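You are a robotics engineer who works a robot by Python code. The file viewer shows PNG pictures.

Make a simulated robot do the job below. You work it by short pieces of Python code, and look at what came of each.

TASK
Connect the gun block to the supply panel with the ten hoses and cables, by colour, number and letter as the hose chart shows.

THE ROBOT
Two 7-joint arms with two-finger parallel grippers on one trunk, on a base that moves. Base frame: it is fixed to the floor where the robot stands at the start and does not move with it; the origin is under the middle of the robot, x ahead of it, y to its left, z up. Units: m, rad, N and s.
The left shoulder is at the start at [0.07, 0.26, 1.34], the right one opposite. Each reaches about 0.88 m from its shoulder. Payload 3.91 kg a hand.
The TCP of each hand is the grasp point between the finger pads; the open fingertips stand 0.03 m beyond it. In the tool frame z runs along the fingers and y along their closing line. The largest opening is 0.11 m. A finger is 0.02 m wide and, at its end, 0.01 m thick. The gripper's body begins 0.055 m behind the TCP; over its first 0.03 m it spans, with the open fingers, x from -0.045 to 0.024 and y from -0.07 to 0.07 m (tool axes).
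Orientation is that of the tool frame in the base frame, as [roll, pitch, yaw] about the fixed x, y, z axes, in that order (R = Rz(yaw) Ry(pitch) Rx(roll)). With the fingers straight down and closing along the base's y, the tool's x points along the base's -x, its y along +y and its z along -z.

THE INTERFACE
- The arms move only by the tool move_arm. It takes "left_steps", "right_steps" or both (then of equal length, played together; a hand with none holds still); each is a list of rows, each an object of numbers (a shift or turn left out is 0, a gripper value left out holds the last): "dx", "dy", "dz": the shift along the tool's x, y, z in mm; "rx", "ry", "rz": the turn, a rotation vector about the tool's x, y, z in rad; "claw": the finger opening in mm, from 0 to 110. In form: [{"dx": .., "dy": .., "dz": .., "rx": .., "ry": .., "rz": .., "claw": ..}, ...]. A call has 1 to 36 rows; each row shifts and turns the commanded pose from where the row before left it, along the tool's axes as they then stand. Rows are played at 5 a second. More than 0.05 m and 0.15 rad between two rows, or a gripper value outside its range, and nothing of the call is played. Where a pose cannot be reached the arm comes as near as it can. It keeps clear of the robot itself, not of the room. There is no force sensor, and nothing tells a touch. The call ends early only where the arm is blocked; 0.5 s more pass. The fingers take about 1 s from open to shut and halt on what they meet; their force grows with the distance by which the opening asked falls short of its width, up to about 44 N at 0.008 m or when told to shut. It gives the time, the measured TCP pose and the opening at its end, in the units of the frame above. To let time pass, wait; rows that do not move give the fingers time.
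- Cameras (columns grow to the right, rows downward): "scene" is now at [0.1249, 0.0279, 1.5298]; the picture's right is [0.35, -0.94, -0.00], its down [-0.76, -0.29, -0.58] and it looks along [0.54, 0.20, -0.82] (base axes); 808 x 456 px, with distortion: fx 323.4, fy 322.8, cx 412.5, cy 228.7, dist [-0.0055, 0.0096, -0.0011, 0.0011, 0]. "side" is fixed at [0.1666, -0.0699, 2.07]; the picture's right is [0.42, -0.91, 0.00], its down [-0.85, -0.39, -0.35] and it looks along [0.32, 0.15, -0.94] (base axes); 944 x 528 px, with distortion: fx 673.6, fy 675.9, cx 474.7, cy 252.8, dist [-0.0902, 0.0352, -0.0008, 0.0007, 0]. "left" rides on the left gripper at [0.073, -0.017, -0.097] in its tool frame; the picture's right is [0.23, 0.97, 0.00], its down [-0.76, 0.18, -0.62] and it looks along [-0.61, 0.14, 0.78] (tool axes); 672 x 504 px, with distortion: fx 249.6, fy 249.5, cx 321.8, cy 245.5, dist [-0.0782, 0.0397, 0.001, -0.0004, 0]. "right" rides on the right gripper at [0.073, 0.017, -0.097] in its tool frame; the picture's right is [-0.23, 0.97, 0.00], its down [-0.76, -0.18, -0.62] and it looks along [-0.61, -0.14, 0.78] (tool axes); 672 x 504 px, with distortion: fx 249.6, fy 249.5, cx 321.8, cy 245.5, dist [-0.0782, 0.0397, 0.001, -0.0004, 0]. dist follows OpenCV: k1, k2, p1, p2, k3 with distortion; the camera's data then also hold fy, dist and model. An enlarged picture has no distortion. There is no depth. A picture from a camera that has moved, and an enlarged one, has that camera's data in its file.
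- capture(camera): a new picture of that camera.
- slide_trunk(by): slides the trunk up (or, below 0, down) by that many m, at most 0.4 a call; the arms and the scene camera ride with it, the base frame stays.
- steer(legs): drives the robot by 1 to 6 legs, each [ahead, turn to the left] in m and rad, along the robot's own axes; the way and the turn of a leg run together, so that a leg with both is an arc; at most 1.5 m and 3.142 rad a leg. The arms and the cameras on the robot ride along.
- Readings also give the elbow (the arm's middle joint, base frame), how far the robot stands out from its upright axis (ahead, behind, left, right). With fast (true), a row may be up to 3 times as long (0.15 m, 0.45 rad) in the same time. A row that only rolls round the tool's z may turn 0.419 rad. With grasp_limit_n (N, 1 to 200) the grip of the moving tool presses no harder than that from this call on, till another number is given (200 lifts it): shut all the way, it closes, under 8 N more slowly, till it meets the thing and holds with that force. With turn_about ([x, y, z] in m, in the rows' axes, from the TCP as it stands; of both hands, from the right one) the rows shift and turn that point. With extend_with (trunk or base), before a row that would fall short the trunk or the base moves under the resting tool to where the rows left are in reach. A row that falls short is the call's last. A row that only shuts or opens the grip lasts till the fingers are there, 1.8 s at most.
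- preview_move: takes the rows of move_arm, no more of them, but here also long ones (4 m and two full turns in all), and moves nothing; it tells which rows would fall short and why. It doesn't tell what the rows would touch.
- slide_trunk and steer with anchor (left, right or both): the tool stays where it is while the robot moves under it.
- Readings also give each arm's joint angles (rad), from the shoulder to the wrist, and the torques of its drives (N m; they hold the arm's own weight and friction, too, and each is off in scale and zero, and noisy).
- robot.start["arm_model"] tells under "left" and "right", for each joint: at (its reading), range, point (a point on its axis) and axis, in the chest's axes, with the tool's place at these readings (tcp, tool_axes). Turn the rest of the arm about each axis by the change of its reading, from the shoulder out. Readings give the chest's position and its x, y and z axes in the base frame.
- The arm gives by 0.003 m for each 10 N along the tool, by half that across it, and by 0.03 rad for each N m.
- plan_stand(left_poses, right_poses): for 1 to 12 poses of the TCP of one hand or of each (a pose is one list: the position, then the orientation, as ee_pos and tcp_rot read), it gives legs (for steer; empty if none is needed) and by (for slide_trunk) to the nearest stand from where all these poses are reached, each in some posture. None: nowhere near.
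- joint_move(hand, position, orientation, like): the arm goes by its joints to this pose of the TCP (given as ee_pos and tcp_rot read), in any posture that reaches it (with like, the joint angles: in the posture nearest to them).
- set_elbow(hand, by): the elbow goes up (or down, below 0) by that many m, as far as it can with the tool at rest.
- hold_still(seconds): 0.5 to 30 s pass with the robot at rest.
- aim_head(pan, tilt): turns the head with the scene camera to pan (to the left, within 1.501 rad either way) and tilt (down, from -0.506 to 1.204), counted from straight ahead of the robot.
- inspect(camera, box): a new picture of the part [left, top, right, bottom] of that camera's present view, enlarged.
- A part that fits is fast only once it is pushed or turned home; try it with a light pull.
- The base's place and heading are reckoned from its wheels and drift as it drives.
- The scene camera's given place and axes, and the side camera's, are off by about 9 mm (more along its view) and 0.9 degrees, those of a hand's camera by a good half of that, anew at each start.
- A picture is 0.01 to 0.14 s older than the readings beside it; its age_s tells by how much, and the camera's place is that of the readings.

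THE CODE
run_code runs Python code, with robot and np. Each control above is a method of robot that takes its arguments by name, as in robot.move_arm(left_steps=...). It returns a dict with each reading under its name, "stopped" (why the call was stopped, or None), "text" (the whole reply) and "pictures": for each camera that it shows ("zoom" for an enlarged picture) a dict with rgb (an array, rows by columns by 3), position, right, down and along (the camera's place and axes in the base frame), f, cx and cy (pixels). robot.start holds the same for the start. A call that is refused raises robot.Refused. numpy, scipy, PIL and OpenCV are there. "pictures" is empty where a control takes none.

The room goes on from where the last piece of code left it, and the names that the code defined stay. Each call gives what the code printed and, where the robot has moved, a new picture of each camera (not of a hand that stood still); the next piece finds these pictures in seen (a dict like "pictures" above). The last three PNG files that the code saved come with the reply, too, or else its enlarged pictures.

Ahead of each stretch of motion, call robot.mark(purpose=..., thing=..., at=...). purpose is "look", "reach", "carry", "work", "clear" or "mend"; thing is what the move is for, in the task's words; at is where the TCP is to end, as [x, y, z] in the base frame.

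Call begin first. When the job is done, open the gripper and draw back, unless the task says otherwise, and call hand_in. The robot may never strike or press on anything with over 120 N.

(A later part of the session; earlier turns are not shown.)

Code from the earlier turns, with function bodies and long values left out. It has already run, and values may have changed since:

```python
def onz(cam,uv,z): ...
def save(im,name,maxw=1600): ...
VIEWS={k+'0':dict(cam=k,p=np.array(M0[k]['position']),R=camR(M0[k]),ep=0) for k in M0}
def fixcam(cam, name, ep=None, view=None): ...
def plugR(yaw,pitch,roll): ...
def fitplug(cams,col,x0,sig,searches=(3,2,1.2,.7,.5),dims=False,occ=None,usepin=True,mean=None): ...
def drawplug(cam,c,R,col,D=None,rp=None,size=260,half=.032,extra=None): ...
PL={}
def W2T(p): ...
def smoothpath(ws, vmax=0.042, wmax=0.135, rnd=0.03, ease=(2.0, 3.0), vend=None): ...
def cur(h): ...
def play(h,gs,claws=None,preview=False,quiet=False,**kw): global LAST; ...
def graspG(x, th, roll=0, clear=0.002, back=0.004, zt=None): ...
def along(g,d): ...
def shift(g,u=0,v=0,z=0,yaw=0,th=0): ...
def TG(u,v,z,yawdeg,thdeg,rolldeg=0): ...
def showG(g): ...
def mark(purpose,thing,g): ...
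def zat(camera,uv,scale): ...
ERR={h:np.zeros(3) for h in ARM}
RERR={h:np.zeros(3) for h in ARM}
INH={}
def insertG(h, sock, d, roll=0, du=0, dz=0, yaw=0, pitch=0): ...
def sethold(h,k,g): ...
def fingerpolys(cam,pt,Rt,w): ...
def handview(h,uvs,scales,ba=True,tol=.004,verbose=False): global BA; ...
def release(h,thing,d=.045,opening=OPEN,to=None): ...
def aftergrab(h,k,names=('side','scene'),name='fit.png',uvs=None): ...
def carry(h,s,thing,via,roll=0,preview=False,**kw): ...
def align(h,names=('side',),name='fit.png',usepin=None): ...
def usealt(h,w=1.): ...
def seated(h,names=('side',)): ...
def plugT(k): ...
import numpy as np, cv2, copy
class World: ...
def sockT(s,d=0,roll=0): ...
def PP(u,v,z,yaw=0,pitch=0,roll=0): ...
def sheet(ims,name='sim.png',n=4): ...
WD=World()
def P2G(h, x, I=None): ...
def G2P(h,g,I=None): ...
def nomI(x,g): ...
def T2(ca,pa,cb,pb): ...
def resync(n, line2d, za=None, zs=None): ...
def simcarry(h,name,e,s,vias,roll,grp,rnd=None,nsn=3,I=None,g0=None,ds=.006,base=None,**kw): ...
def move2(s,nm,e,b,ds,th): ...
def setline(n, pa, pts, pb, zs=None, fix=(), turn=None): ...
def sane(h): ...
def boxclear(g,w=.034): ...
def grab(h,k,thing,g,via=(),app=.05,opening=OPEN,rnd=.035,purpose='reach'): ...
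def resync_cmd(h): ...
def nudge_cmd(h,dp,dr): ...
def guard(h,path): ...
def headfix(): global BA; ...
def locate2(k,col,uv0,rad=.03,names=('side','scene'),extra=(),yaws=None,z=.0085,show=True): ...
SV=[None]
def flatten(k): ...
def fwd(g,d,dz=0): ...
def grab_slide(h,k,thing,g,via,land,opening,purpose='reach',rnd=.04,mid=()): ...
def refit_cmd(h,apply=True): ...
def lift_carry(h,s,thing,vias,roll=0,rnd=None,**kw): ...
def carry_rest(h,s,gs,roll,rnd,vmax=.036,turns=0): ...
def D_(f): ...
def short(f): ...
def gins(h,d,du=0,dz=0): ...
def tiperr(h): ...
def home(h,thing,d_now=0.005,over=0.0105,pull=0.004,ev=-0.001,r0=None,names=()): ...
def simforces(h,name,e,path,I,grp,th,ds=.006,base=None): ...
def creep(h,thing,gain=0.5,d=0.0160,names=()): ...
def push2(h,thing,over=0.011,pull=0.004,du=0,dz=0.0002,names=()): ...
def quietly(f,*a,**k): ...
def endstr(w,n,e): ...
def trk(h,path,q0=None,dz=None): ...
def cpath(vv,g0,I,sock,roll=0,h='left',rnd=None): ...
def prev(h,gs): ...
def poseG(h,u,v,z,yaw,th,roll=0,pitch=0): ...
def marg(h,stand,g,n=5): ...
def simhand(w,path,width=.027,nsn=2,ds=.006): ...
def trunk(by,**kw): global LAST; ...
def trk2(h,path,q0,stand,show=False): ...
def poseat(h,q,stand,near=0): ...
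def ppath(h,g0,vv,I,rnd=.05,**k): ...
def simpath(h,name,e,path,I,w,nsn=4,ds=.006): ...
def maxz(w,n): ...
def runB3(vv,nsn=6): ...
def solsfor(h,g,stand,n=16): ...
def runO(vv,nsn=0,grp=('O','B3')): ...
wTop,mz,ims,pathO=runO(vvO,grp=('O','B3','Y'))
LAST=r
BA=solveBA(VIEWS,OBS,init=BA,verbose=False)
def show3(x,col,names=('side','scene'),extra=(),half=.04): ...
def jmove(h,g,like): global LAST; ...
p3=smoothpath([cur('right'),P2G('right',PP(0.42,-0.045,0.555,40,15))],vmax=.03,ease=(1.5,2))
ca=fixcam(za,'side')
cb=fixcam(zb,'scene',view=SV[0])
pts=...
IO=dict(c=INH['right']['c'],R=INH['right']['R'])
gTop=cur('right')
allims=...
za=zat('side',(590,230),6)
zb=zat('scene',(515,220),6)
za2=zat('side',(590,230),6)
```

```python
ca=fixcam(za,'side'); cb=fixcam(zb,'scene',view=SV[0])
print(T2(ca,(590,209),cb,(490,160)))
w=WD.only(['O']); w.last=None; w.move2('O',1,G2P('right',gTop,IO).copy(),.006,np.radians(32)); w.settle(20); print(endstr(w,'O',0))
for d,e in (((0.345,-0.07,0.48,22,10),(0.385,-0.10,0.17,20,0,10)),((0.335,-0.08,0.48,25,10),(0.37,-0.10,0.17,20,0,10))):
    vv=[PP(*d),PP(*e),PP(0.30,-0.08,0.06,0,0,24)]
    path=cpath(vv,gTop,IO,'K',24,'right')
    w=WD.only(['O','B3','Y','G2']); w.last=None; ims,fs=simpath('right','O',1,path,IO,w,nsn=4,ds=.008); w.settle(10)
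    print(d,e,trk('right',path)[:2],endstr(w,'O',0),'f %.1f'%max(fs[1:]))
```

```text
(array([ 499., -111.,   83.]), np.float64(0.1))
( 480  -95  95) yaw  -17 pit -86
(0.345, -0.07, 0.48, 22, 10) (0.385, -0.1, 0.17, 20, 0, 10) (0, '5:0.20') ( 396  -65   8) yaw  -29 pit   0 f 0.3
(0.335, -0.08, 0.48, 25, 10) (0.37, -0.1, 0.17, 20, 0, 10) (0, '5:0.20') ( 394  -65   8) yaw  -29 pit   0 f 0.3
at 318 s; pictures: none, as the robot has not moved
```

```python
vv=[PP(0.345,-0.07,0.48,22,10),PP(0.385,-0.10,0.17,20,0,10),PP(0.30,-0.08,0.06,0,0,24)]
carry('right','K','orange cable to block socket K',[P2G('right',v) for v in vv],roll=np.radians(24),rnd=[.05,.05,.04],vmax=.03)
align('right',names=()); print(tiperr('right')*1000)
```

```text
margins 5:0.20 5:0.19 5:0.28 5:0.49 4:0.61 4:0.75 3:0.92 3:0.95 3:0.97
right t=323.1 stopped None err(table mm) [-0.6  1.6 -1.7] rot mrad [ 3.2 -0.7 -3.9] grip 17.2 q [ 0.97  0.68 -1.62  1.29 -0.27 -0.37 -0.94]
  view R96 ['K'] 0 marks
  true-cmd [-0.5  0.6 -1.1] [ 3.7 -0.9 -3.1]
  tip-socket u -0.34 z -0.99, face gap 19.95, yaw -0.2 pitch 0.2
  in-hand shift(table mm) [-0.32 -0.14 -0.02] deg [0.1 0.1 2. ] y_tool -0.55 n 18 med 0.039 inl 1.00 sd [0.13 0.2  0.27] [0.4 0.7 0.9]
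  tip-socket u -0.73 z -0.95, face gap 20.09, yaw -0.0 pitch 0.3
[0.49157301 1.14474114]
at 323 s; pictures: scene, right, side, fit.png
```

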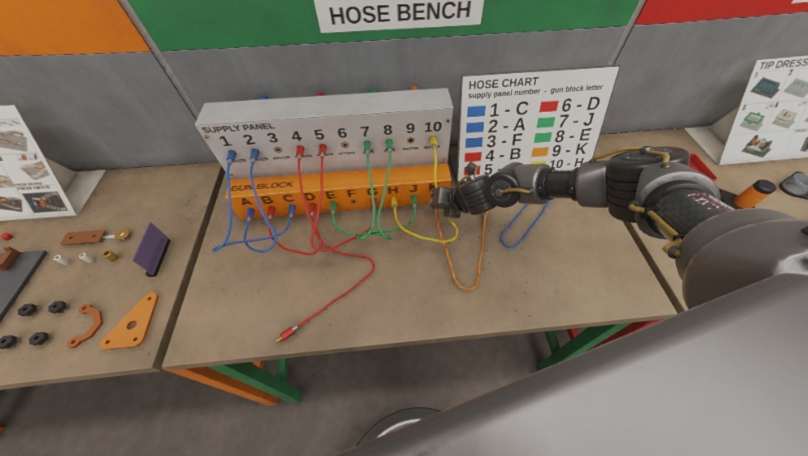

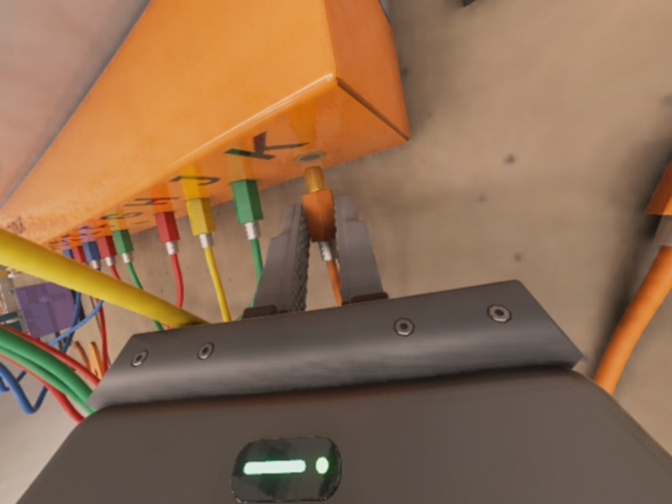

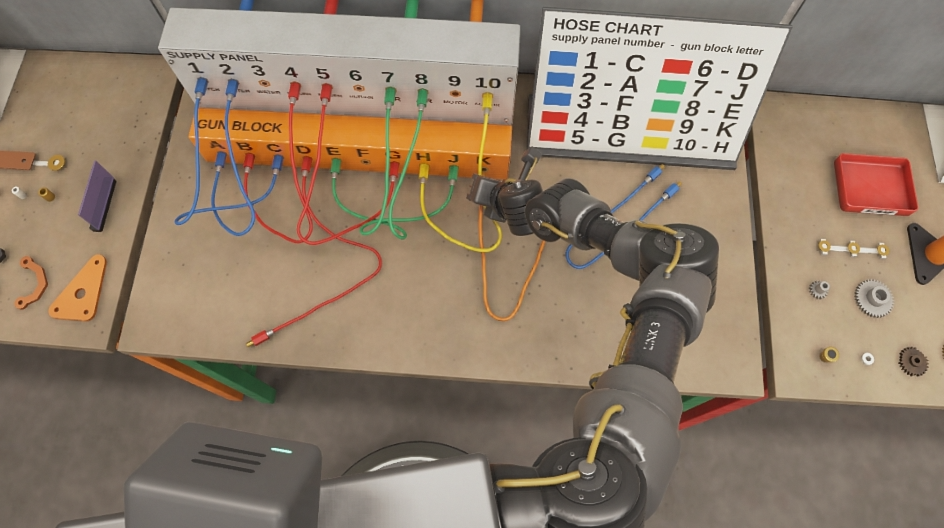

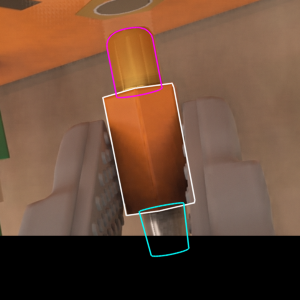

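```python
usealt('right',.4)
creep('right','orange cable into block socket K',gain=.65)
```

```text
view R97 [] 0 marks
  true-cmd [-0.9  1.6 -0.2] [ 0.4 -0.8 -4.4]
  tip-socket u -0.55 z 0.34, face gap 15.05, yaw -0.1 pitch -0.2
  in-hand shift(table mm) [-0.19 -0.08 -0.02] deg [0.1 0.1 1.5] y_tool -0.55 n 18 med 0.026 inl 1.00 sd [0.13 0.2  0.27] [0.4 0.7 0.9]
  tip-socket u -0.81 z 0.39, face gap 15.13, yaw 0.1 pitch -0.1
  next correction [ 0.61 -0.48]
at 324 s; pictures: scene, right, side, fit.png
```

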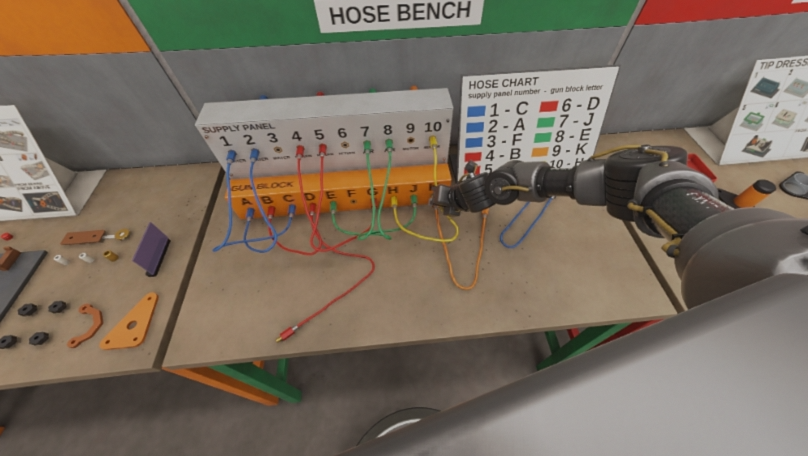

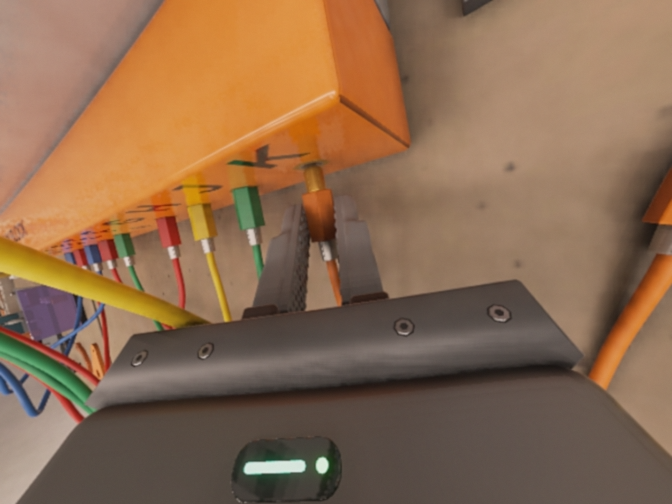

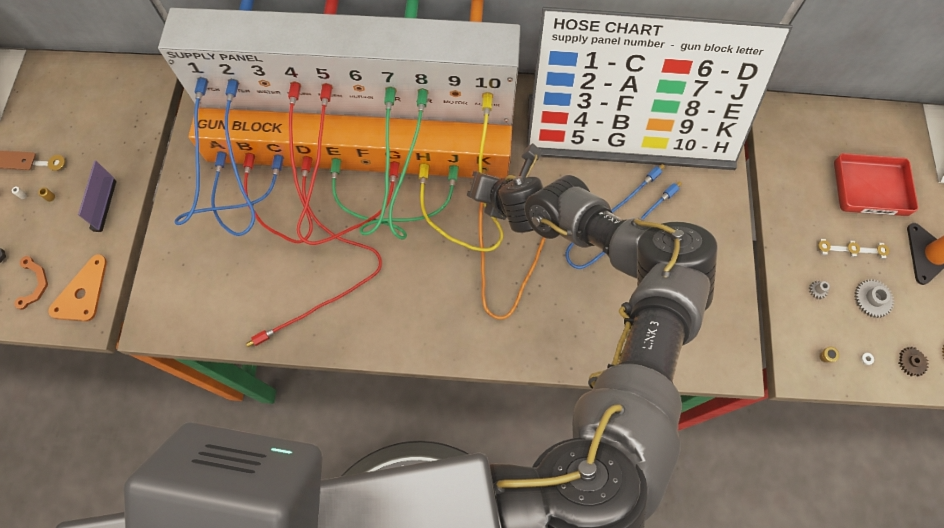

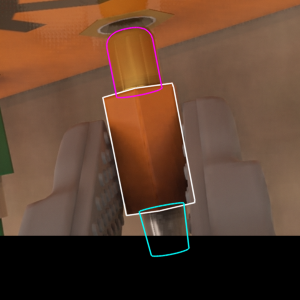

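```python
print(push2('right','orange cable into block socket K',du=-.0003,dz=.0003,over=.0115,pull=.006))
```

```text
entered: gap 9.1
  pressed: gap -0.5 force [-1.1 17.1 -1.3]
  pulled: gap -0.7 force [ 2.3 -9.3  1.5]
  view R98 [] 0 marks
  true-cmd [-0.5  5.9 -1.2] [ 5.8  0.3 -2.2]
  in-hand shift(table mm) [-0.35  0.66 -0.12] deg [-0.1 -0.3  1.7] y_tool -0.65 n 19 med 0.033 inl 0.84 sd [0.14 0.34 0.48] [0.5 1.  1. ]
  tip-socket u -0.37 z -0.76, face gap -0.70, yaw 0.1 pitch -0.0
True
at 328 s; pictures: scene, right, side, seat.png
```

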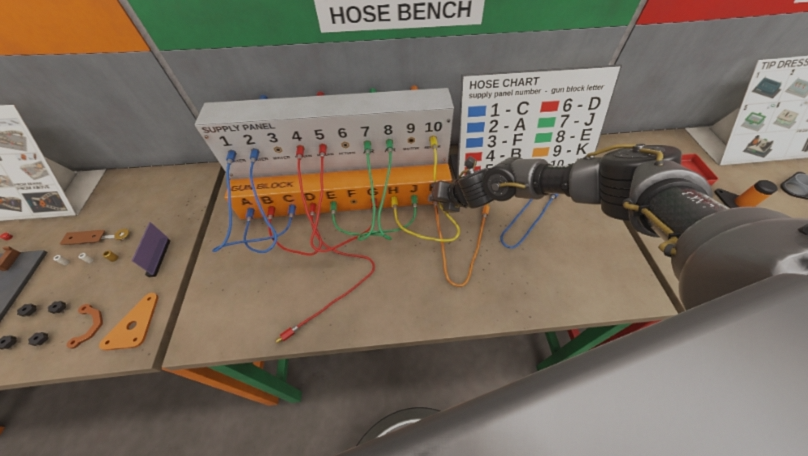

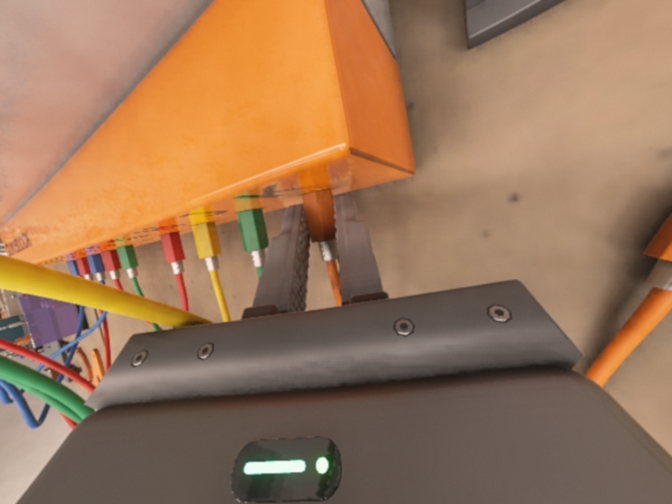

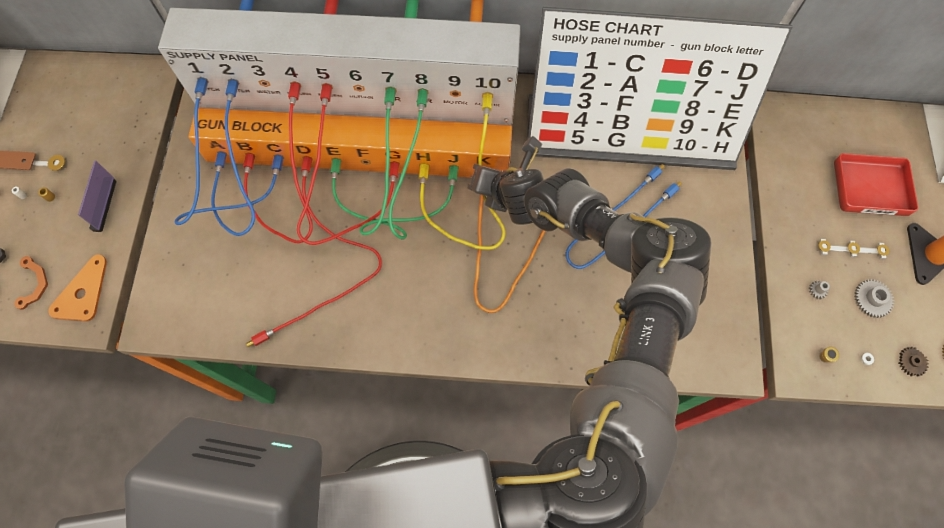

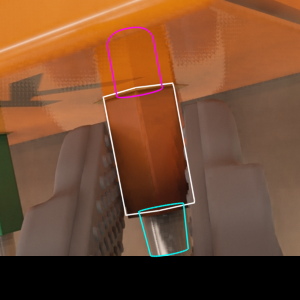

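```python
key=[k for k in VIEWS if k[0]=='R'][-1]
zr=zat('right',(620,300),4); cr=fixcam(zr,'right',view=key); save(zr['rgb'],'z1.png')
zb=zat('scene',(485,220),6); cb=fixcam(zb,'scene',view=SV[0]); save(zb['rgb'],'z2.png')
c0=fixcam(seen['right'],'right',view=key)
for uv,z in (((665,268),.008),((655,290),.008),((600,378),.005)): print(W2T(onz(c0,uv,BA['g'][8]+z))*1000)
```

```text
[400.56392656 -62.74892503   8.        ]
[397.94291518 -72.30814989   8.        ]
[ 381.25078916 -118.8922818     5.        ]
at 328 s; pictures: z1.png, z2.png
```

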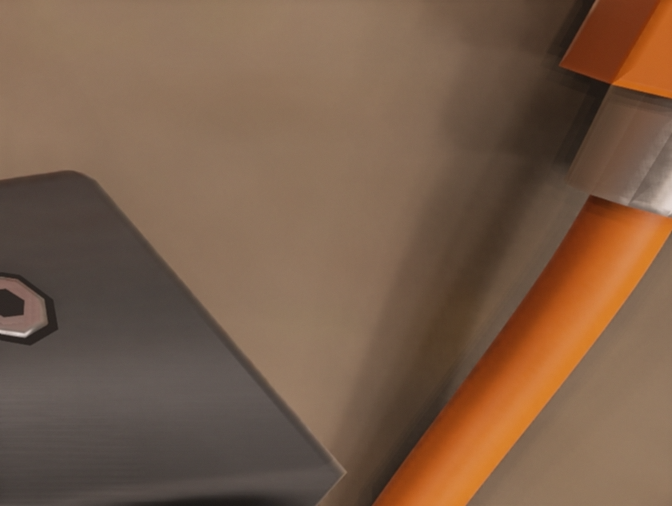

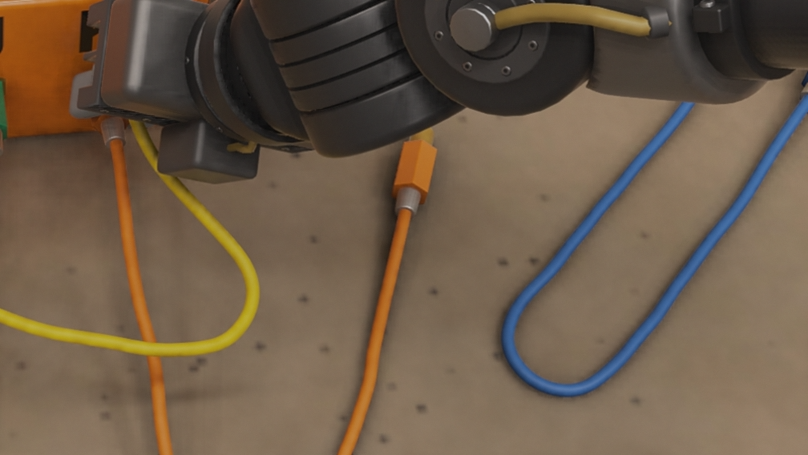

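```python
locate2('Oa','orange',(0.405,-0.046),0.015,names=('scene',))
x=PL['Oa']['x']; x[2]=BA['g'][8]+.0083; x[4]=0
cs=fixcam(seen['side'],'side')
pts=[W2T(onz(cs,uv,BA['g'][8]+z))*[1,1,1] for uv,z in (((479,225),.025),((477,260),.01),((476,290),.004),((482,307),.003),((497,309),.003),((512,290),.003),((528,262),.004))]
print(np.round(np.array(pts)*1000))
setline('O',plugT('Oa'),[tuple(p) for p in pts[::-1]],sockT('K',0,np.radians(24)),fix=(1,))
th=42; gG=graspG(x,np.radians(th),back=.005); I=nomI(x,gG); print(showG(gG))
g1=along(cur('right'),-.05)
via=[TG(0.36,-0.105,0.105,-10,38,10)]
p=smoothpath([g1]+via+[along(gG,-.045),gG],rnd=.04,ease=(1.5,4.5))
bad,m,q0=trk('right',[cur('right')]+p); print(bad,m,len(p))
grp=['O','Y','G1','G2']
w0=WD.only(grp); w0.settle(10); ims=simhand(w0,[g1]+p,nsn=2)
vv=[PP(0.403,-0.055,0.08,-18),PP(0.37,-0.14,0.23,-8),PP(0.22,-0.11,0.25,0),PP(0.203,-0.04,0.205,0)]
w1,im2,path=simcarry('right','O',0,'9',vv,0,grp,I=I,g0=gG,nsn=5,base=w0)
print(trk('right',path,q0)[:2],prev('right',p+path)[:200])
sheet(ims+im2)
```

```text
scores [1.36]
  Oa [410.5 -47.5   8.5] [-22.6  -0.9   0.4] n 119 med 0.045 inl 0.92 sd [0.34 0.04 0.4 ]
[[ 260. -111.   25.]
 [ 260. -177.   10.]
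 [ 262. -234.    4.]
 [ 276. -266.    3.]
 [ 304. -268.    3.]
 [ 330. -229.    3.]
 [ 358. -172.    4.]]
(array([403.4, -64.5,  30.6]), array([-22.6,  42. ,   0. ]))
0 4:0.86 9
  hand forces [0.2, 0.2, 0.2, 0.2, 0.2, 0.2, 0.2, 0.2, 0.2]
  O fixed | fixed
  Y fixed | fixed
  G1 fixed | fixed
  G2 fixed | fixed
  rows 19 max contact 0.21
(0, '5:0.07') every row is in reach
at 328 s; pictures: scene, side, loc.png, sim.png
```

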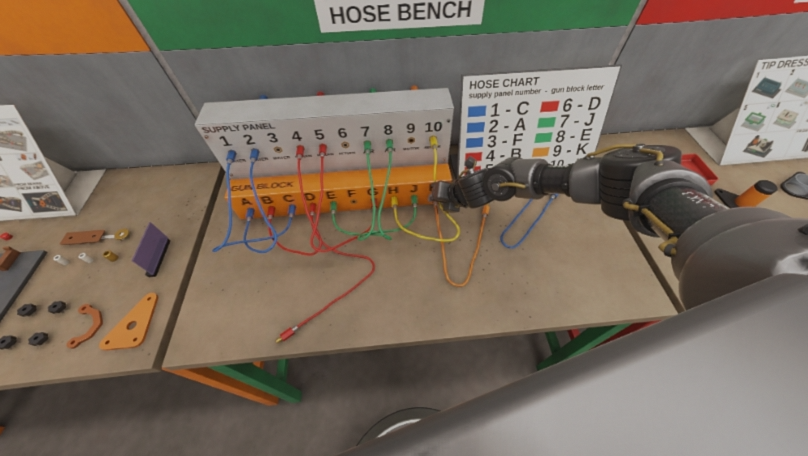

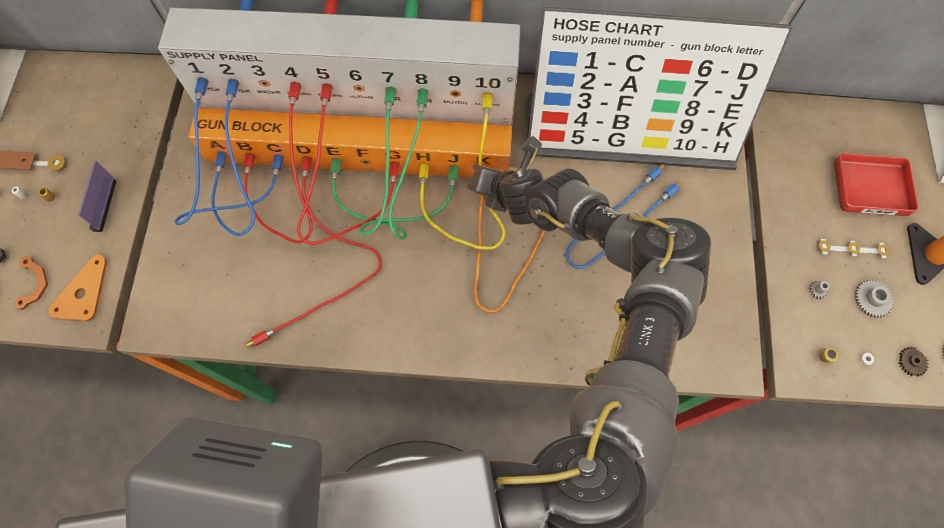

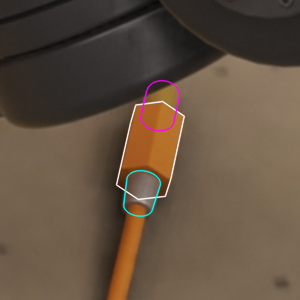

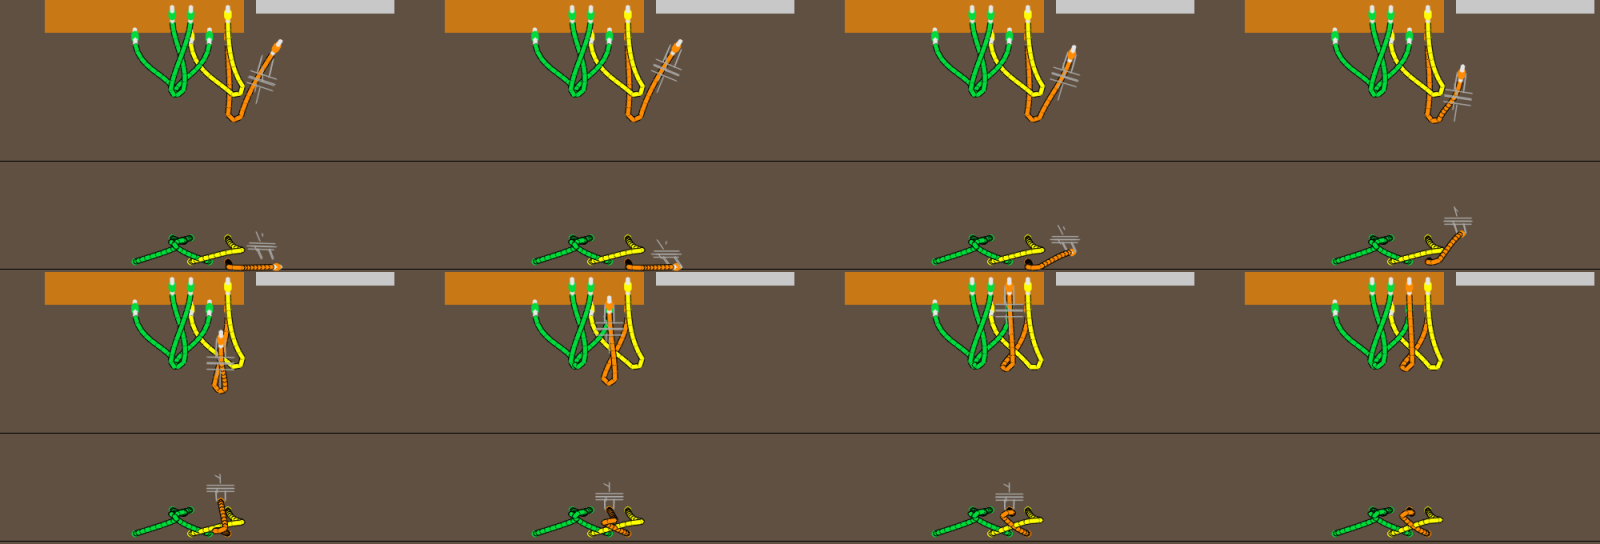

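```python
release('right','orange cable end in K',d=.05,opening=30)
z=zat('right',(312,185),4); save(z['rgb'],'z.png')
refit_cmd('right')
mark('reach','orange cable, free plug',gG)
p=smoothpath([cur('right')]+via+[along(gG,-.045)],rnd=.04,ease=(1.5,2))
guard('right',p); play('right',p)
cams,pt,Rt=handview('right',[(315,170),(130,120),(330,70),(540,120)],(4,2.6,2.6,2.6))
xx,inf=fitplug([cams[0]],'orange',x,[.003,.003,.0003,.05,.01,.05],occ=[fingerpolys(cams[0],pt,Rt,LAST['right_grip_width'])])
print(W2T(x[:3])*1000,W2T(xx[:3])*1000,np.degrees(xx[3:]-x[3:]),inf['n'],inf['inl'])
save(np.hstack([drawplug(cams[0],xx[:3],plugR(*xx[3:6]),'orange',size=400,half=.04),drawplug(cams[0],x[:3],plugR(*x[3:6]),'orange',size=400,half=.04)]),'loc.png')
```

```text
cmd offset 7 [-0.1  0.2 -0.1] [-1.2  2.  -0.6]
  margins 3:0.99 4:0.87 5:0.88 5:0.88
right t=331.4 stopped None err(table mm) [-0.9  0.3 -1.5] rot mrad [ 1.1 -5.  -3.7] grip 30.8 q [ 0.92  0.74 -1.58  1.47 -0.6  -1.09 -0.64]
  view R100 [] 5 marks
  true-cmd [-0.9  0.1 -1.7] [ 1.2 -6.  -2.8]
[410.4948182  -47.46794146   8.26873476] [410.24251186 -46.94783928   8.51855617] [-0.12163977  0.41476148 -0.62157679] 157 0.9363057324840764
at 331 s; pictures: scene, right, side, z.png, loc.png
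```

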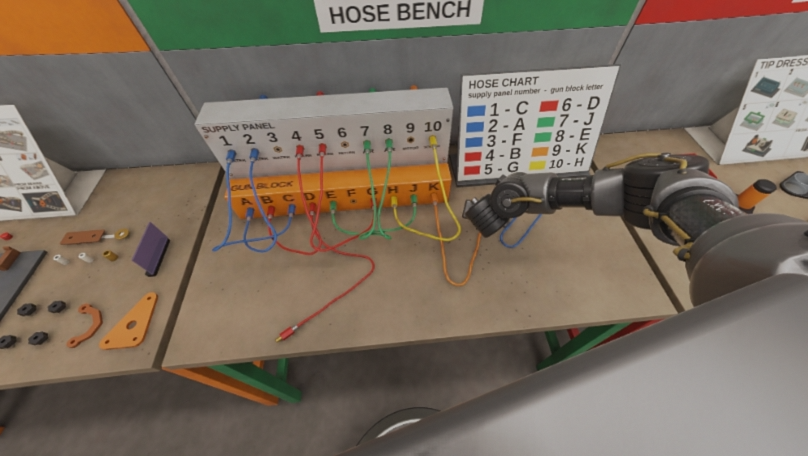

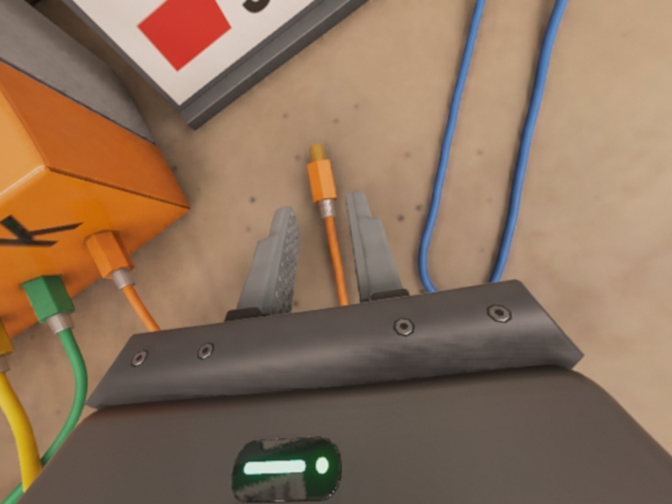

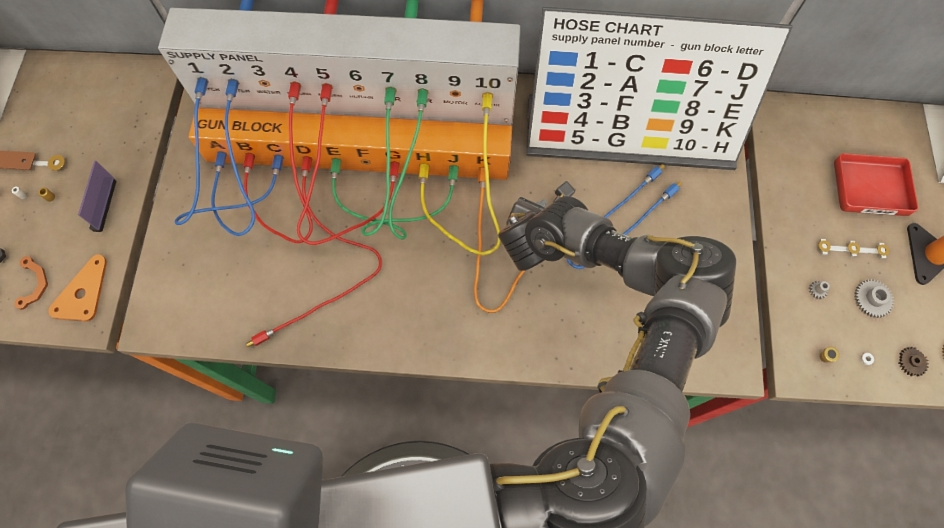

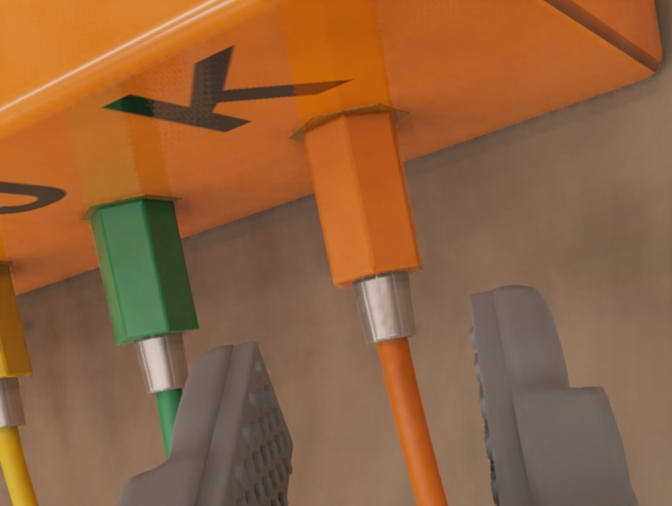

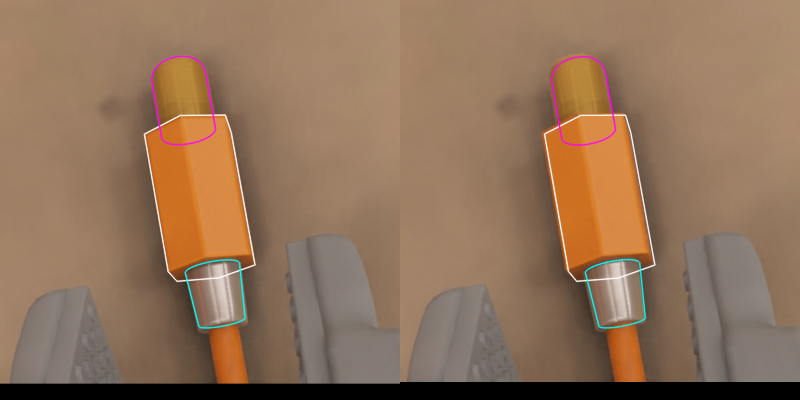

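```python
x[:2]=xx[:2]
gG=shift(graspG(x,np.radians(th),back=.0045),u=.0005,z=.0008)
ERR['right'][:]=0; RERR['right'][:]=0
p=smoothpath([cur('right'),gG],ease=(1.5,4.5))
play('right',p+[p[-1]],[None]*len(p)+[0]); sethold('right','Oa',gG)
aftergrab('right','Oa')
```

```text
right t=332.7 stopped None err(table mm) [-1.7  1.6  0.7] rot mrad [ 0.8 -5.7 -2.3] grip 17.4 q [ 0.93  0.68 -1.66  1.27 -0.45 -0.96 -0.73]
  view R101 [] 4 marks
  true-cmd [-1.8  0.9  0.3] [ 1.4 -7.1 -2.2]
  in-hand shift(table mm) [0.03 0.36 0.23] deg [-0.1  0.6  0. ] y_tool -0.11 n 71 med 0.080 inl 0.77 sd [0.11 0.11 0.28] [0.3 0.5 1.4]
  in tool: c [-2.16 -0.11 29.32] tilt to axis 41.6 pad below axis 5.7 skew 0.1 grip 17.4
at 333 s; pictures: scene, right, side, fit.png
```

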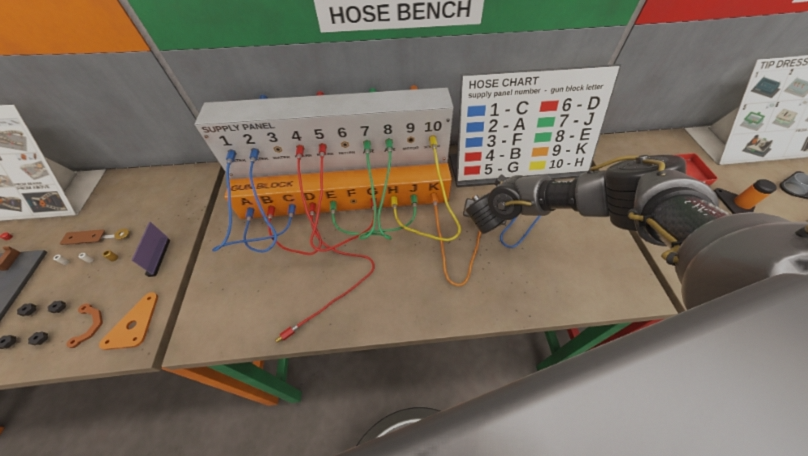

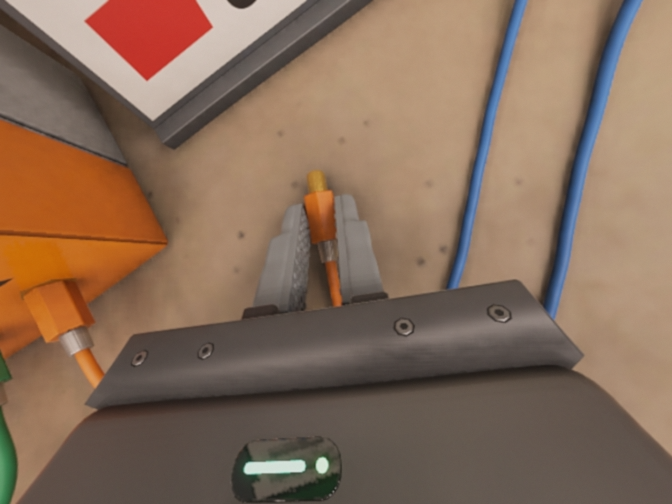

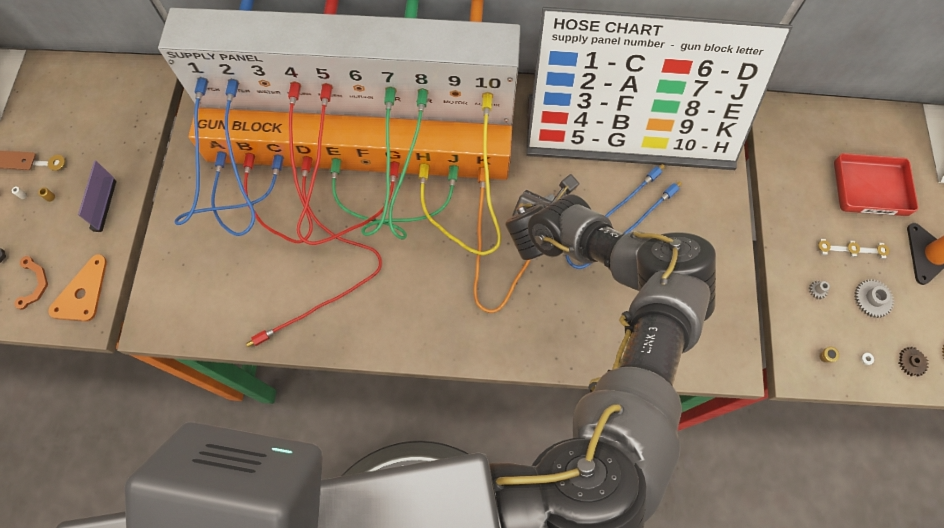

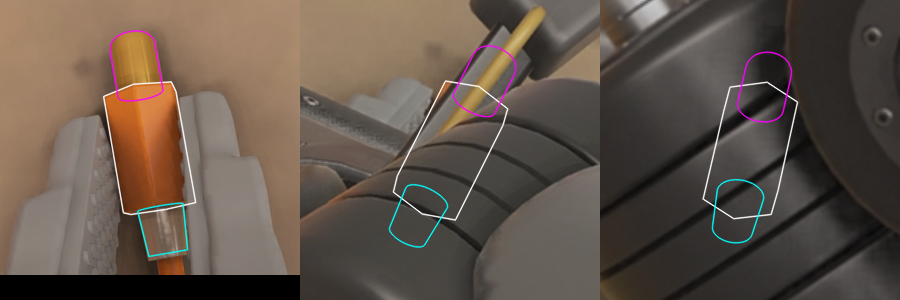

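```python
import inspect
ERR['right'][:]=0; RERR['right'][:]=0
r=lift_carry('right','9','orange cable to panel socket 9',vv,0,[.04,.06,.05,.04])
```

```text
margins 3:0.92 5:0.80 5:0.35 5:0.07 5:0.14 5:0.47 3:0.61 5:0.64
right t=337.6 stopped None err(table mm) [ 0.7  0.6 -0.4] rot mrad [ 0.7 -4.2 -0.7] grip 17.4 q [ 1.52  0.35 -2.05  1.27 -0.79 -0.57 -0.45]
at 338 s; pictures: scene, right, side
```

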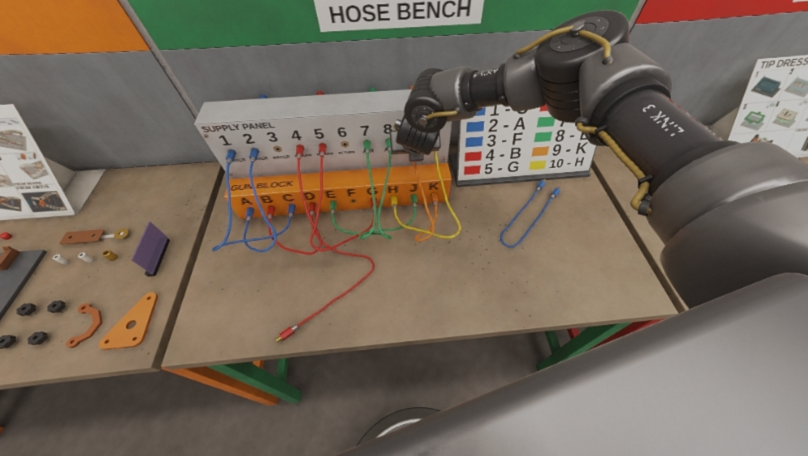

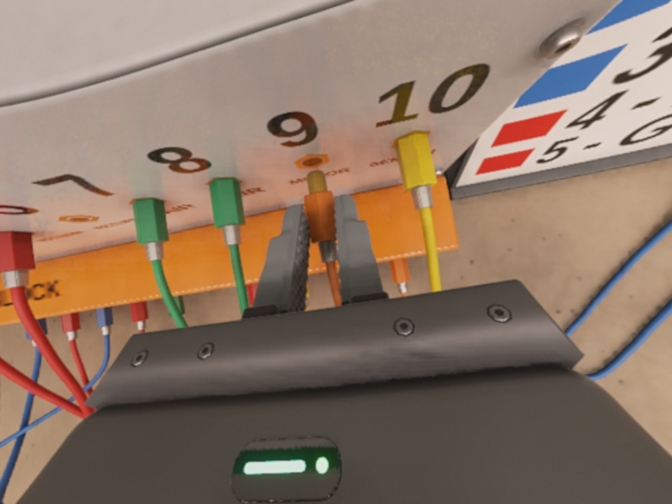

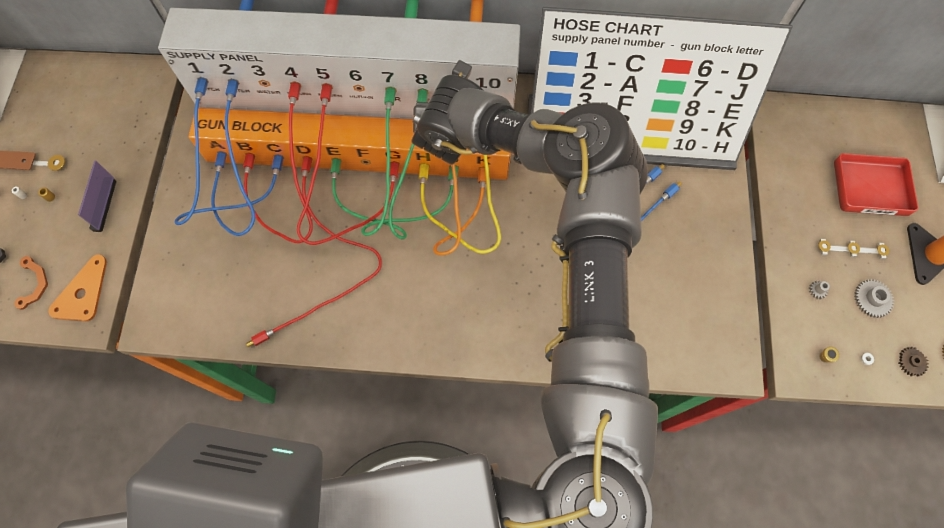

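```python
r=align('right',names=())
print(tiperr('right'))
```

```text
view R102 ['9'] 0 marks
  true-cmd [ 0.1  0.1 -0.8] [-0.8 -4.6  0.1]
  tip-socket u 0.18 z -0.82, face gap 20.53, yaw 0.0 pitch -0.0
  in-hand shift(table mm) [ 0.12 -0.25  0.09] deg [0.  0.3 0.6] y_tool 0.01 n 71 med 0.061 inl 1.00 sd [0.09 0.12 0.26] [0.3 0.5 1.2]
  tip-socket u 0.30 z -0.60, face gap 20.78, yaw 0.0 pitch 0.2
[-0.00007819  0.00078116]
at 338 s; pictures: fit.png
```

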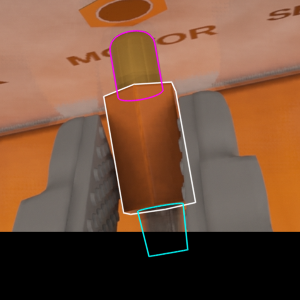

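```python
print(short(align)); print(short(handview)); print(short(usealt)); print(short(tiperr)); print(short(creep)); print(short(push2))
```

```text
INH h [] =>ldI, I #'sock' [] =>lds, h #'left' cmpbool(==) ifnotto L1 #325 JUMP_FORWARD:to L2 <L1> #318 <L2> =>cx 
 handview h, cx #188 tup2 list1 sockuvs h, s call2 op+ list0 #(4, 3, 3) LIST_EXTEND: call3 UNPACK_SEQUENCE: =>cams, pt =>Rt 
 pt, Rt I #'c' [] op@ op+ Rt, I #'R' [] op@ =>R, c relsock c, R s call3 ; 
 names GET_ITER: LOAD_FAST_AND_CLEAR:n list0 GET_ITER: <L3> FOR_ITER:to L4 =>n fixcam fixedzoom n, c call2 n call2 LIST_APPEND: JUMP_BACKWARD:to L3 <L4> END_FOR: ; =>oth =>n 
 inhand h, cams #0 [] pt, Rt oth #(0.001, 0.001, 0.0003, 0.008, 0.012, 0.03) #False usepin POP_JUMP_IF_NOT_NONE:to L5 s LET CONTAINS_OP: JUMP_FORWARD:to L6 <L5> usepin <L6> #('sig', 'update', 'usepin') callkw8 UNPACK_SEQUENCE: =>c, R =>ims relsock c, R s call3 ; 
 Rt .T c, pt op- op@ Rt .T R op@ tup2 I #'alt' []= LAST I #'r0' []= 
 save np .hstack ims call1 name call2 ; cams RET ; =>n RERAISE:
zip uvs, scales call2 GET_ITER: LOAD_FAST_AND_CLEAR:uv LOAD_FAST_AND_CLEAR:s list0 GET_ITER: <L1> FOR_ITER:to L2 UNPACK_SEQUENCE: =>uv, s zat h, uv s call3 LIST_APPEND: JUMP_BACKWARD:to L1 <L2> END_FOR: ; =>zs =>uv =>s handpose h LAST zs #0 [] call3 UNPACK_SEQUENCE: =>p, R NV #0 [] #1 op+= []= h #0 [] .upper call0 str NV #0 [] call1 op+ =>key 
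 addview key, h zs nomcam h, p R call3 tol #('tol',) callkw5 =>got print #'  view' key, got GET_ITER: LOAD_FAST_AND_CLEAR:g list0 GET_ITER: <L3> FOR_ITER:to L5 =>ldg, g #0 [] #'s' cmpbool(==) ifto L4 JUMP_BACKWARD:to L3 <L4> g #2 #None BINARY_SLICE: LIST_APPEND: JUMP_BACKWARD:to L3 <L5> END_FOR: ; =>g sum #<code object <genexpr> at 0x7fb4dab41430, file "<string>", line 16> MAKE_FUNCTION: got GET_ITER: call0 call1 #'marks' call5 ; 
 got ifnotto L14 
 solveBA VIEWS OBS BA verbose #('init', 'verbose') callkw4 =>GBA 
 zip OBS BA #'r' [] call2 GET_ITER: LOAD_FAST_AND_CLEAR:o LOAD_FAST_AND_CLEAR:r list0 GET_ITER: <L6> FOR_ITER:to L8 UNPACK_SEQUENCE: =>o, r np .abs r call1 .max call0 #3 cmpbool(>) ifto L7 JUMP_BACKWARD:to L6 <L7> o LIST_APPEND: JUMP_BACKWARD:to L6 <L8> END_FOR: ; =>bad =>o =>r 
 bad ifnotto L14 
 print #'  outliers' bad GET_ITER: LOAD_FAST_AND_CLEAR:o list0 GET_ITER: <L9> FOR_ITER:to L10 =>ldo, o #None #2 BINARY_SLICE: LIST_APPEND: JUMP_BACKWARD:to L9 <L10> END_FOR: ; =>o call2 ; OBS GET_ITER: LOAD_FAST_AND_CLEAR:o list0 GET_ITER: <L11> FOR_ITER:to L13 =>ldo, o bad CONTAINS_OP: ifto L12 JUMP_BACKWARD:to L11 <L12> o LIST_APPEND: JUMP_BACKWARD:to L11 <L13> END_FOR: ; =>o OBS #None #None STORE_SLICE: solveBA VIEWS OBS BA #False #('init', 'verbose') callkw4 =>GBA 
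 <L14> zs GET_ITER: LOAD_FAST_AND_CLEAR:z list0 GET_ITER: <L15> FOR_ITER:to L16 =>z fixcam withpose z list1 nomcam h, p R call3 LIST_EXTEND: CALL_INTRINSIC_1:INTRINSIC_LIST_TO_TUPLE CALL_FUNCTION_EX: h, key #('view',) callkw3 LIST_APPEND: JUMP_BACKWARD:to L15 <L16> END_FOR: ; =>cams =>z 
 tcp_of h cams #0 [] #'position' [] camR cams #0 [] call1 call3 UNPACK_SEQUENCE: =>pt =>Rt seterr h pt Rt call3 ; 
 cams pt Rt tup3 RET ; =>s =>uv RERAISE: ; =>g RERAISE: ; =>r =>o RERAISE: ; =>o RERAISE: ; =>o RERAISE: ; =>z RERAISE:
INH h [] =>ldI, I #'c' [] I #'alt' [] #0 [] I #'c' [] op- w op* op+ I #'c' []= Rot .from_rotvec _log I #'alt' [] #1 [] I #'R' [] .T op@ call1 w op* call1 .as_matrix call0 I #'R' [] op@ I #'R' []= RETURN_CONST:None
INH h [] =>I gins h #0.018 call2 =>ldg, g #None #3 BINARY_SLICE: cur h call1 #None #3 BINARY_SLICE: op- tf call0 #1 [] op@ =>d 
 d #0 #2 list2 [] RET
gapnow h call1 =>gp tiperr h call1 =>e #1 gain op- neg e op* UNPACK_SEQUENCE: =>du, dz 
 #(0.0185, 0.0168) GET_ITER: LOAD_FAST_AND_CLEAR:x list0 GET_ITER: <L1> FOR_ITER:to L3 =>ldx, x gp #0.0005 op- cmpbool(<) ifto L2 JUMP_BACKWARD:to L1 <L2> x LIST_APPEND: JUMP_BACKWARD:to L1 <L3> END_FOR: ; =>x d list1 op+ =>ds 
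 mark #'work' thing gins h #0 call2 call3 ; 
 play h, ds GET_ITER: LOAD_FAST_AND_CLEAR:x list0 GET_ITER: <L4> FOR_ITER:to L5 =>x gins h, x du, dz call4 LIST_APPEND: JUMP_BACKWARD:to L4 <L5> END_FOR: ; =>x #True #('quiet',) callkw3 ; 
 align h, names #('names',) callkw2 ; print #'  next correction' tiperr h call1 #1000 op* .round #2 call1 call2 ; RETURN_CONST:None ; =>x RERAISE: ; =>x RERAISE:
MAKE_CELL:h MAKE_CELL:du MAKE_CELL:dz 
 INH h [] =>I du dz h tup3 #<code object <lambda> at 0x7fb4daafeb50, file "code115", line 3> MAKE_FUNCTION: SET_FUNCTION_ATTRIBUTE:closure =>g 
 #'gap' I CONTAINS_OP: ifnotto L1 gapnow h call1 JUMP_FORWARD:to L2 <L1> I .pop #'gap' call1 <L2> =>gp 
 mark #'work' thing, g #0 call1 call3 ; 
 #(0.0185, 0.0162) GET_ITER: LOAD_FAST_AND_CLEAR:d list0 GET_ITER: <L3> FOR_ITER:to L5 =>ldd, d gp #0.0005 op+ cmpbool(<) ifto L4 JUMP_BACKWARD:to L3 <L4> g d call1 LIST_APPEND: JUMP_BACKWARD:to L3 <L5> END_FOR: ; =>first =>d 
 first ifto L6 g #0.0157 call1 list1 =>first 
 <L6> first, g #0.0145 call1 g #0.0115 call1 g #0.0085 call1 g #0.005 call1 list4 op+= =>first 
 play h first #True #('quiet',) callkw3 ; gapnow h call1 =>gp print #'  entered: gap %.1f' gp #1000 op* op% call1 ; 
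 gp #0.0108 cmpbool(>) ifnotto L7 print #'PIN DID NOT ENTER' call1 ; RETURN_CONST:False 
 <L7> play h #0.0005 #-0.0045 #-0.0085 over neg tup4 GET_ITER: LOAD_FAST_AND_CLEAR:d list0 GET_ITER: <L8> FOR_ITER:to L9 =>ldd, g d call1 LIST_APPEND: JUMP_BACKWARD:to L8 <L9> END_FOR: ; =>d #True #('quiet',) callkw3 ; 
 gapnow h call1 =>gp print #'  pressed: gap %.1f' gp #1000 op* op% #'force' force h I #'r0' [] LAST call3 call3 ; 
 gp #0.002 cmpbool(>) ifnotto L10 print #'NOT HOME' call1 ; RETURN_CONST:False 
 <L10> float ERR h [] tf call0 #1 [] #None #None BUILD_SLICE: #1 tup2 [] op@ call1 =>ev 
 play h #(-0.006, 0) #(0, 0.5) pull #1 tup2 tup3 GET_ITER: LOAD_FAST_AND_CLEAR:d LOAD_FAST_AND_CLEAR:k list0 GET_ITER: <L11> FOR_ITER:to L12 UNPACK_SEQUENCE: =>d, k shift g d call1 k, ev op* #('v',) callkw2 LIST_APPEND: JUMP_BACKWARD:to L11 <L12> END_FOR: ; =>k =>d #True #('quiet',) callkw3 ; 
 print #'  pulled: gap %.1f' gapnow h call1 #1000 op* op% #'force' force h I #'r0' [] LAST call3 call3 ; 
 seated h names call2 RET ; =>d RERAISE: ; =>d RERAISE: ; =>k =>d RERAISE:
at 338 s; pictures: none, as the robot has not moved
```

```python
r=robot.inspect(camera='right',box=[270,120,370,220])
z=r['pictures']['zoom']
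print(z['rgb'].shape)
save(z['rgb'],'z.png')
print(short(seated))
```

```text
(506, 672, 3)
INH h [] =>ldI, I #'sock' [] =>lds, h #'left' cmpbool(==) ifnotto L1 #325 JUMP_FORWARD:to L2 <L1> #318 <L2> =>cx 
 handview h, cx #195 tup2 list1 sockuvs h, s call2 op+ list0 #(4, 3, 3) LIST_EXTEND: call3 UNPACK_SEQUENCE: =>cams, pt =>ldRt, pt Rt, I #'c' [] op@ op+ =>c 
 names GET_ITER: LOAD_FAST_AND_CLEAR:n list0 GET_ITER: <L3> FOR_ITER:to L4 =>n fixcam fixedzoom n, c call2 n call2 LIST_APPEND: JUMP_BACKWARD:to L3 <L4> END_FOR: ; =>oth =>n 
 inhand h, cams #0 [] pt, Rt oth #False #(0.002, 0.002, 0.0005, 0.01, 0.02, 0.03) #False #('update', 'sig', 'usepin') callkw8 UNPACK_SEQUENCE: =>c, R =>ims relsock c, R s call3 =>d 
 save np .hstack ims call1 #'seat.png' call2 ; abs DIM #'lp' [] #1000.0 op* d #1 [] op- call1 #0.9 cmp< RET ; =>n RERAISE:
at 338 s; pictures: z.png
```

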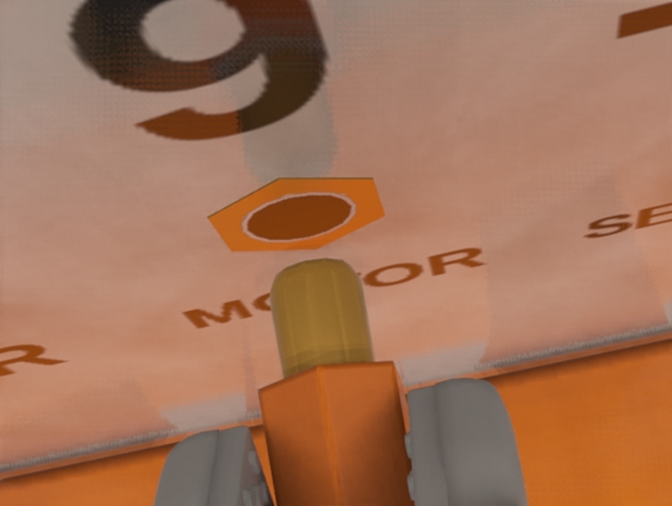

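```python
usealt('right',.5)
print(tiperr('right')*1000)
creep('right','orange cable into panel socket 9',gain=.65)
```

```text
[-0.140907    0.77368229]
  view R103 [] 0 marks
  true-cmd [ 0.1 -1.6 -0.2] [1.  0.2 0.9]
  tip-socket u -0.11 z 0.35, face gap 17.60, yaw 0.0 pitch 0.1
  in-hand shift(table mm) [ 0.07 -0.08  0.07] deg [0.  0.4 0.2] y_tool 0.02 n 72 med 0.083 inl 0.96 sd [0.09 0.12 0.27] [0.3 0.5 1.2]
  tip-socket u -0.04 z 0.62, face gap 17.69, yaw 0.0 pitch 0.5
  next correction [-0.03 -0.27]
at 338 s; pictures: scene, right, side, fit.png
```

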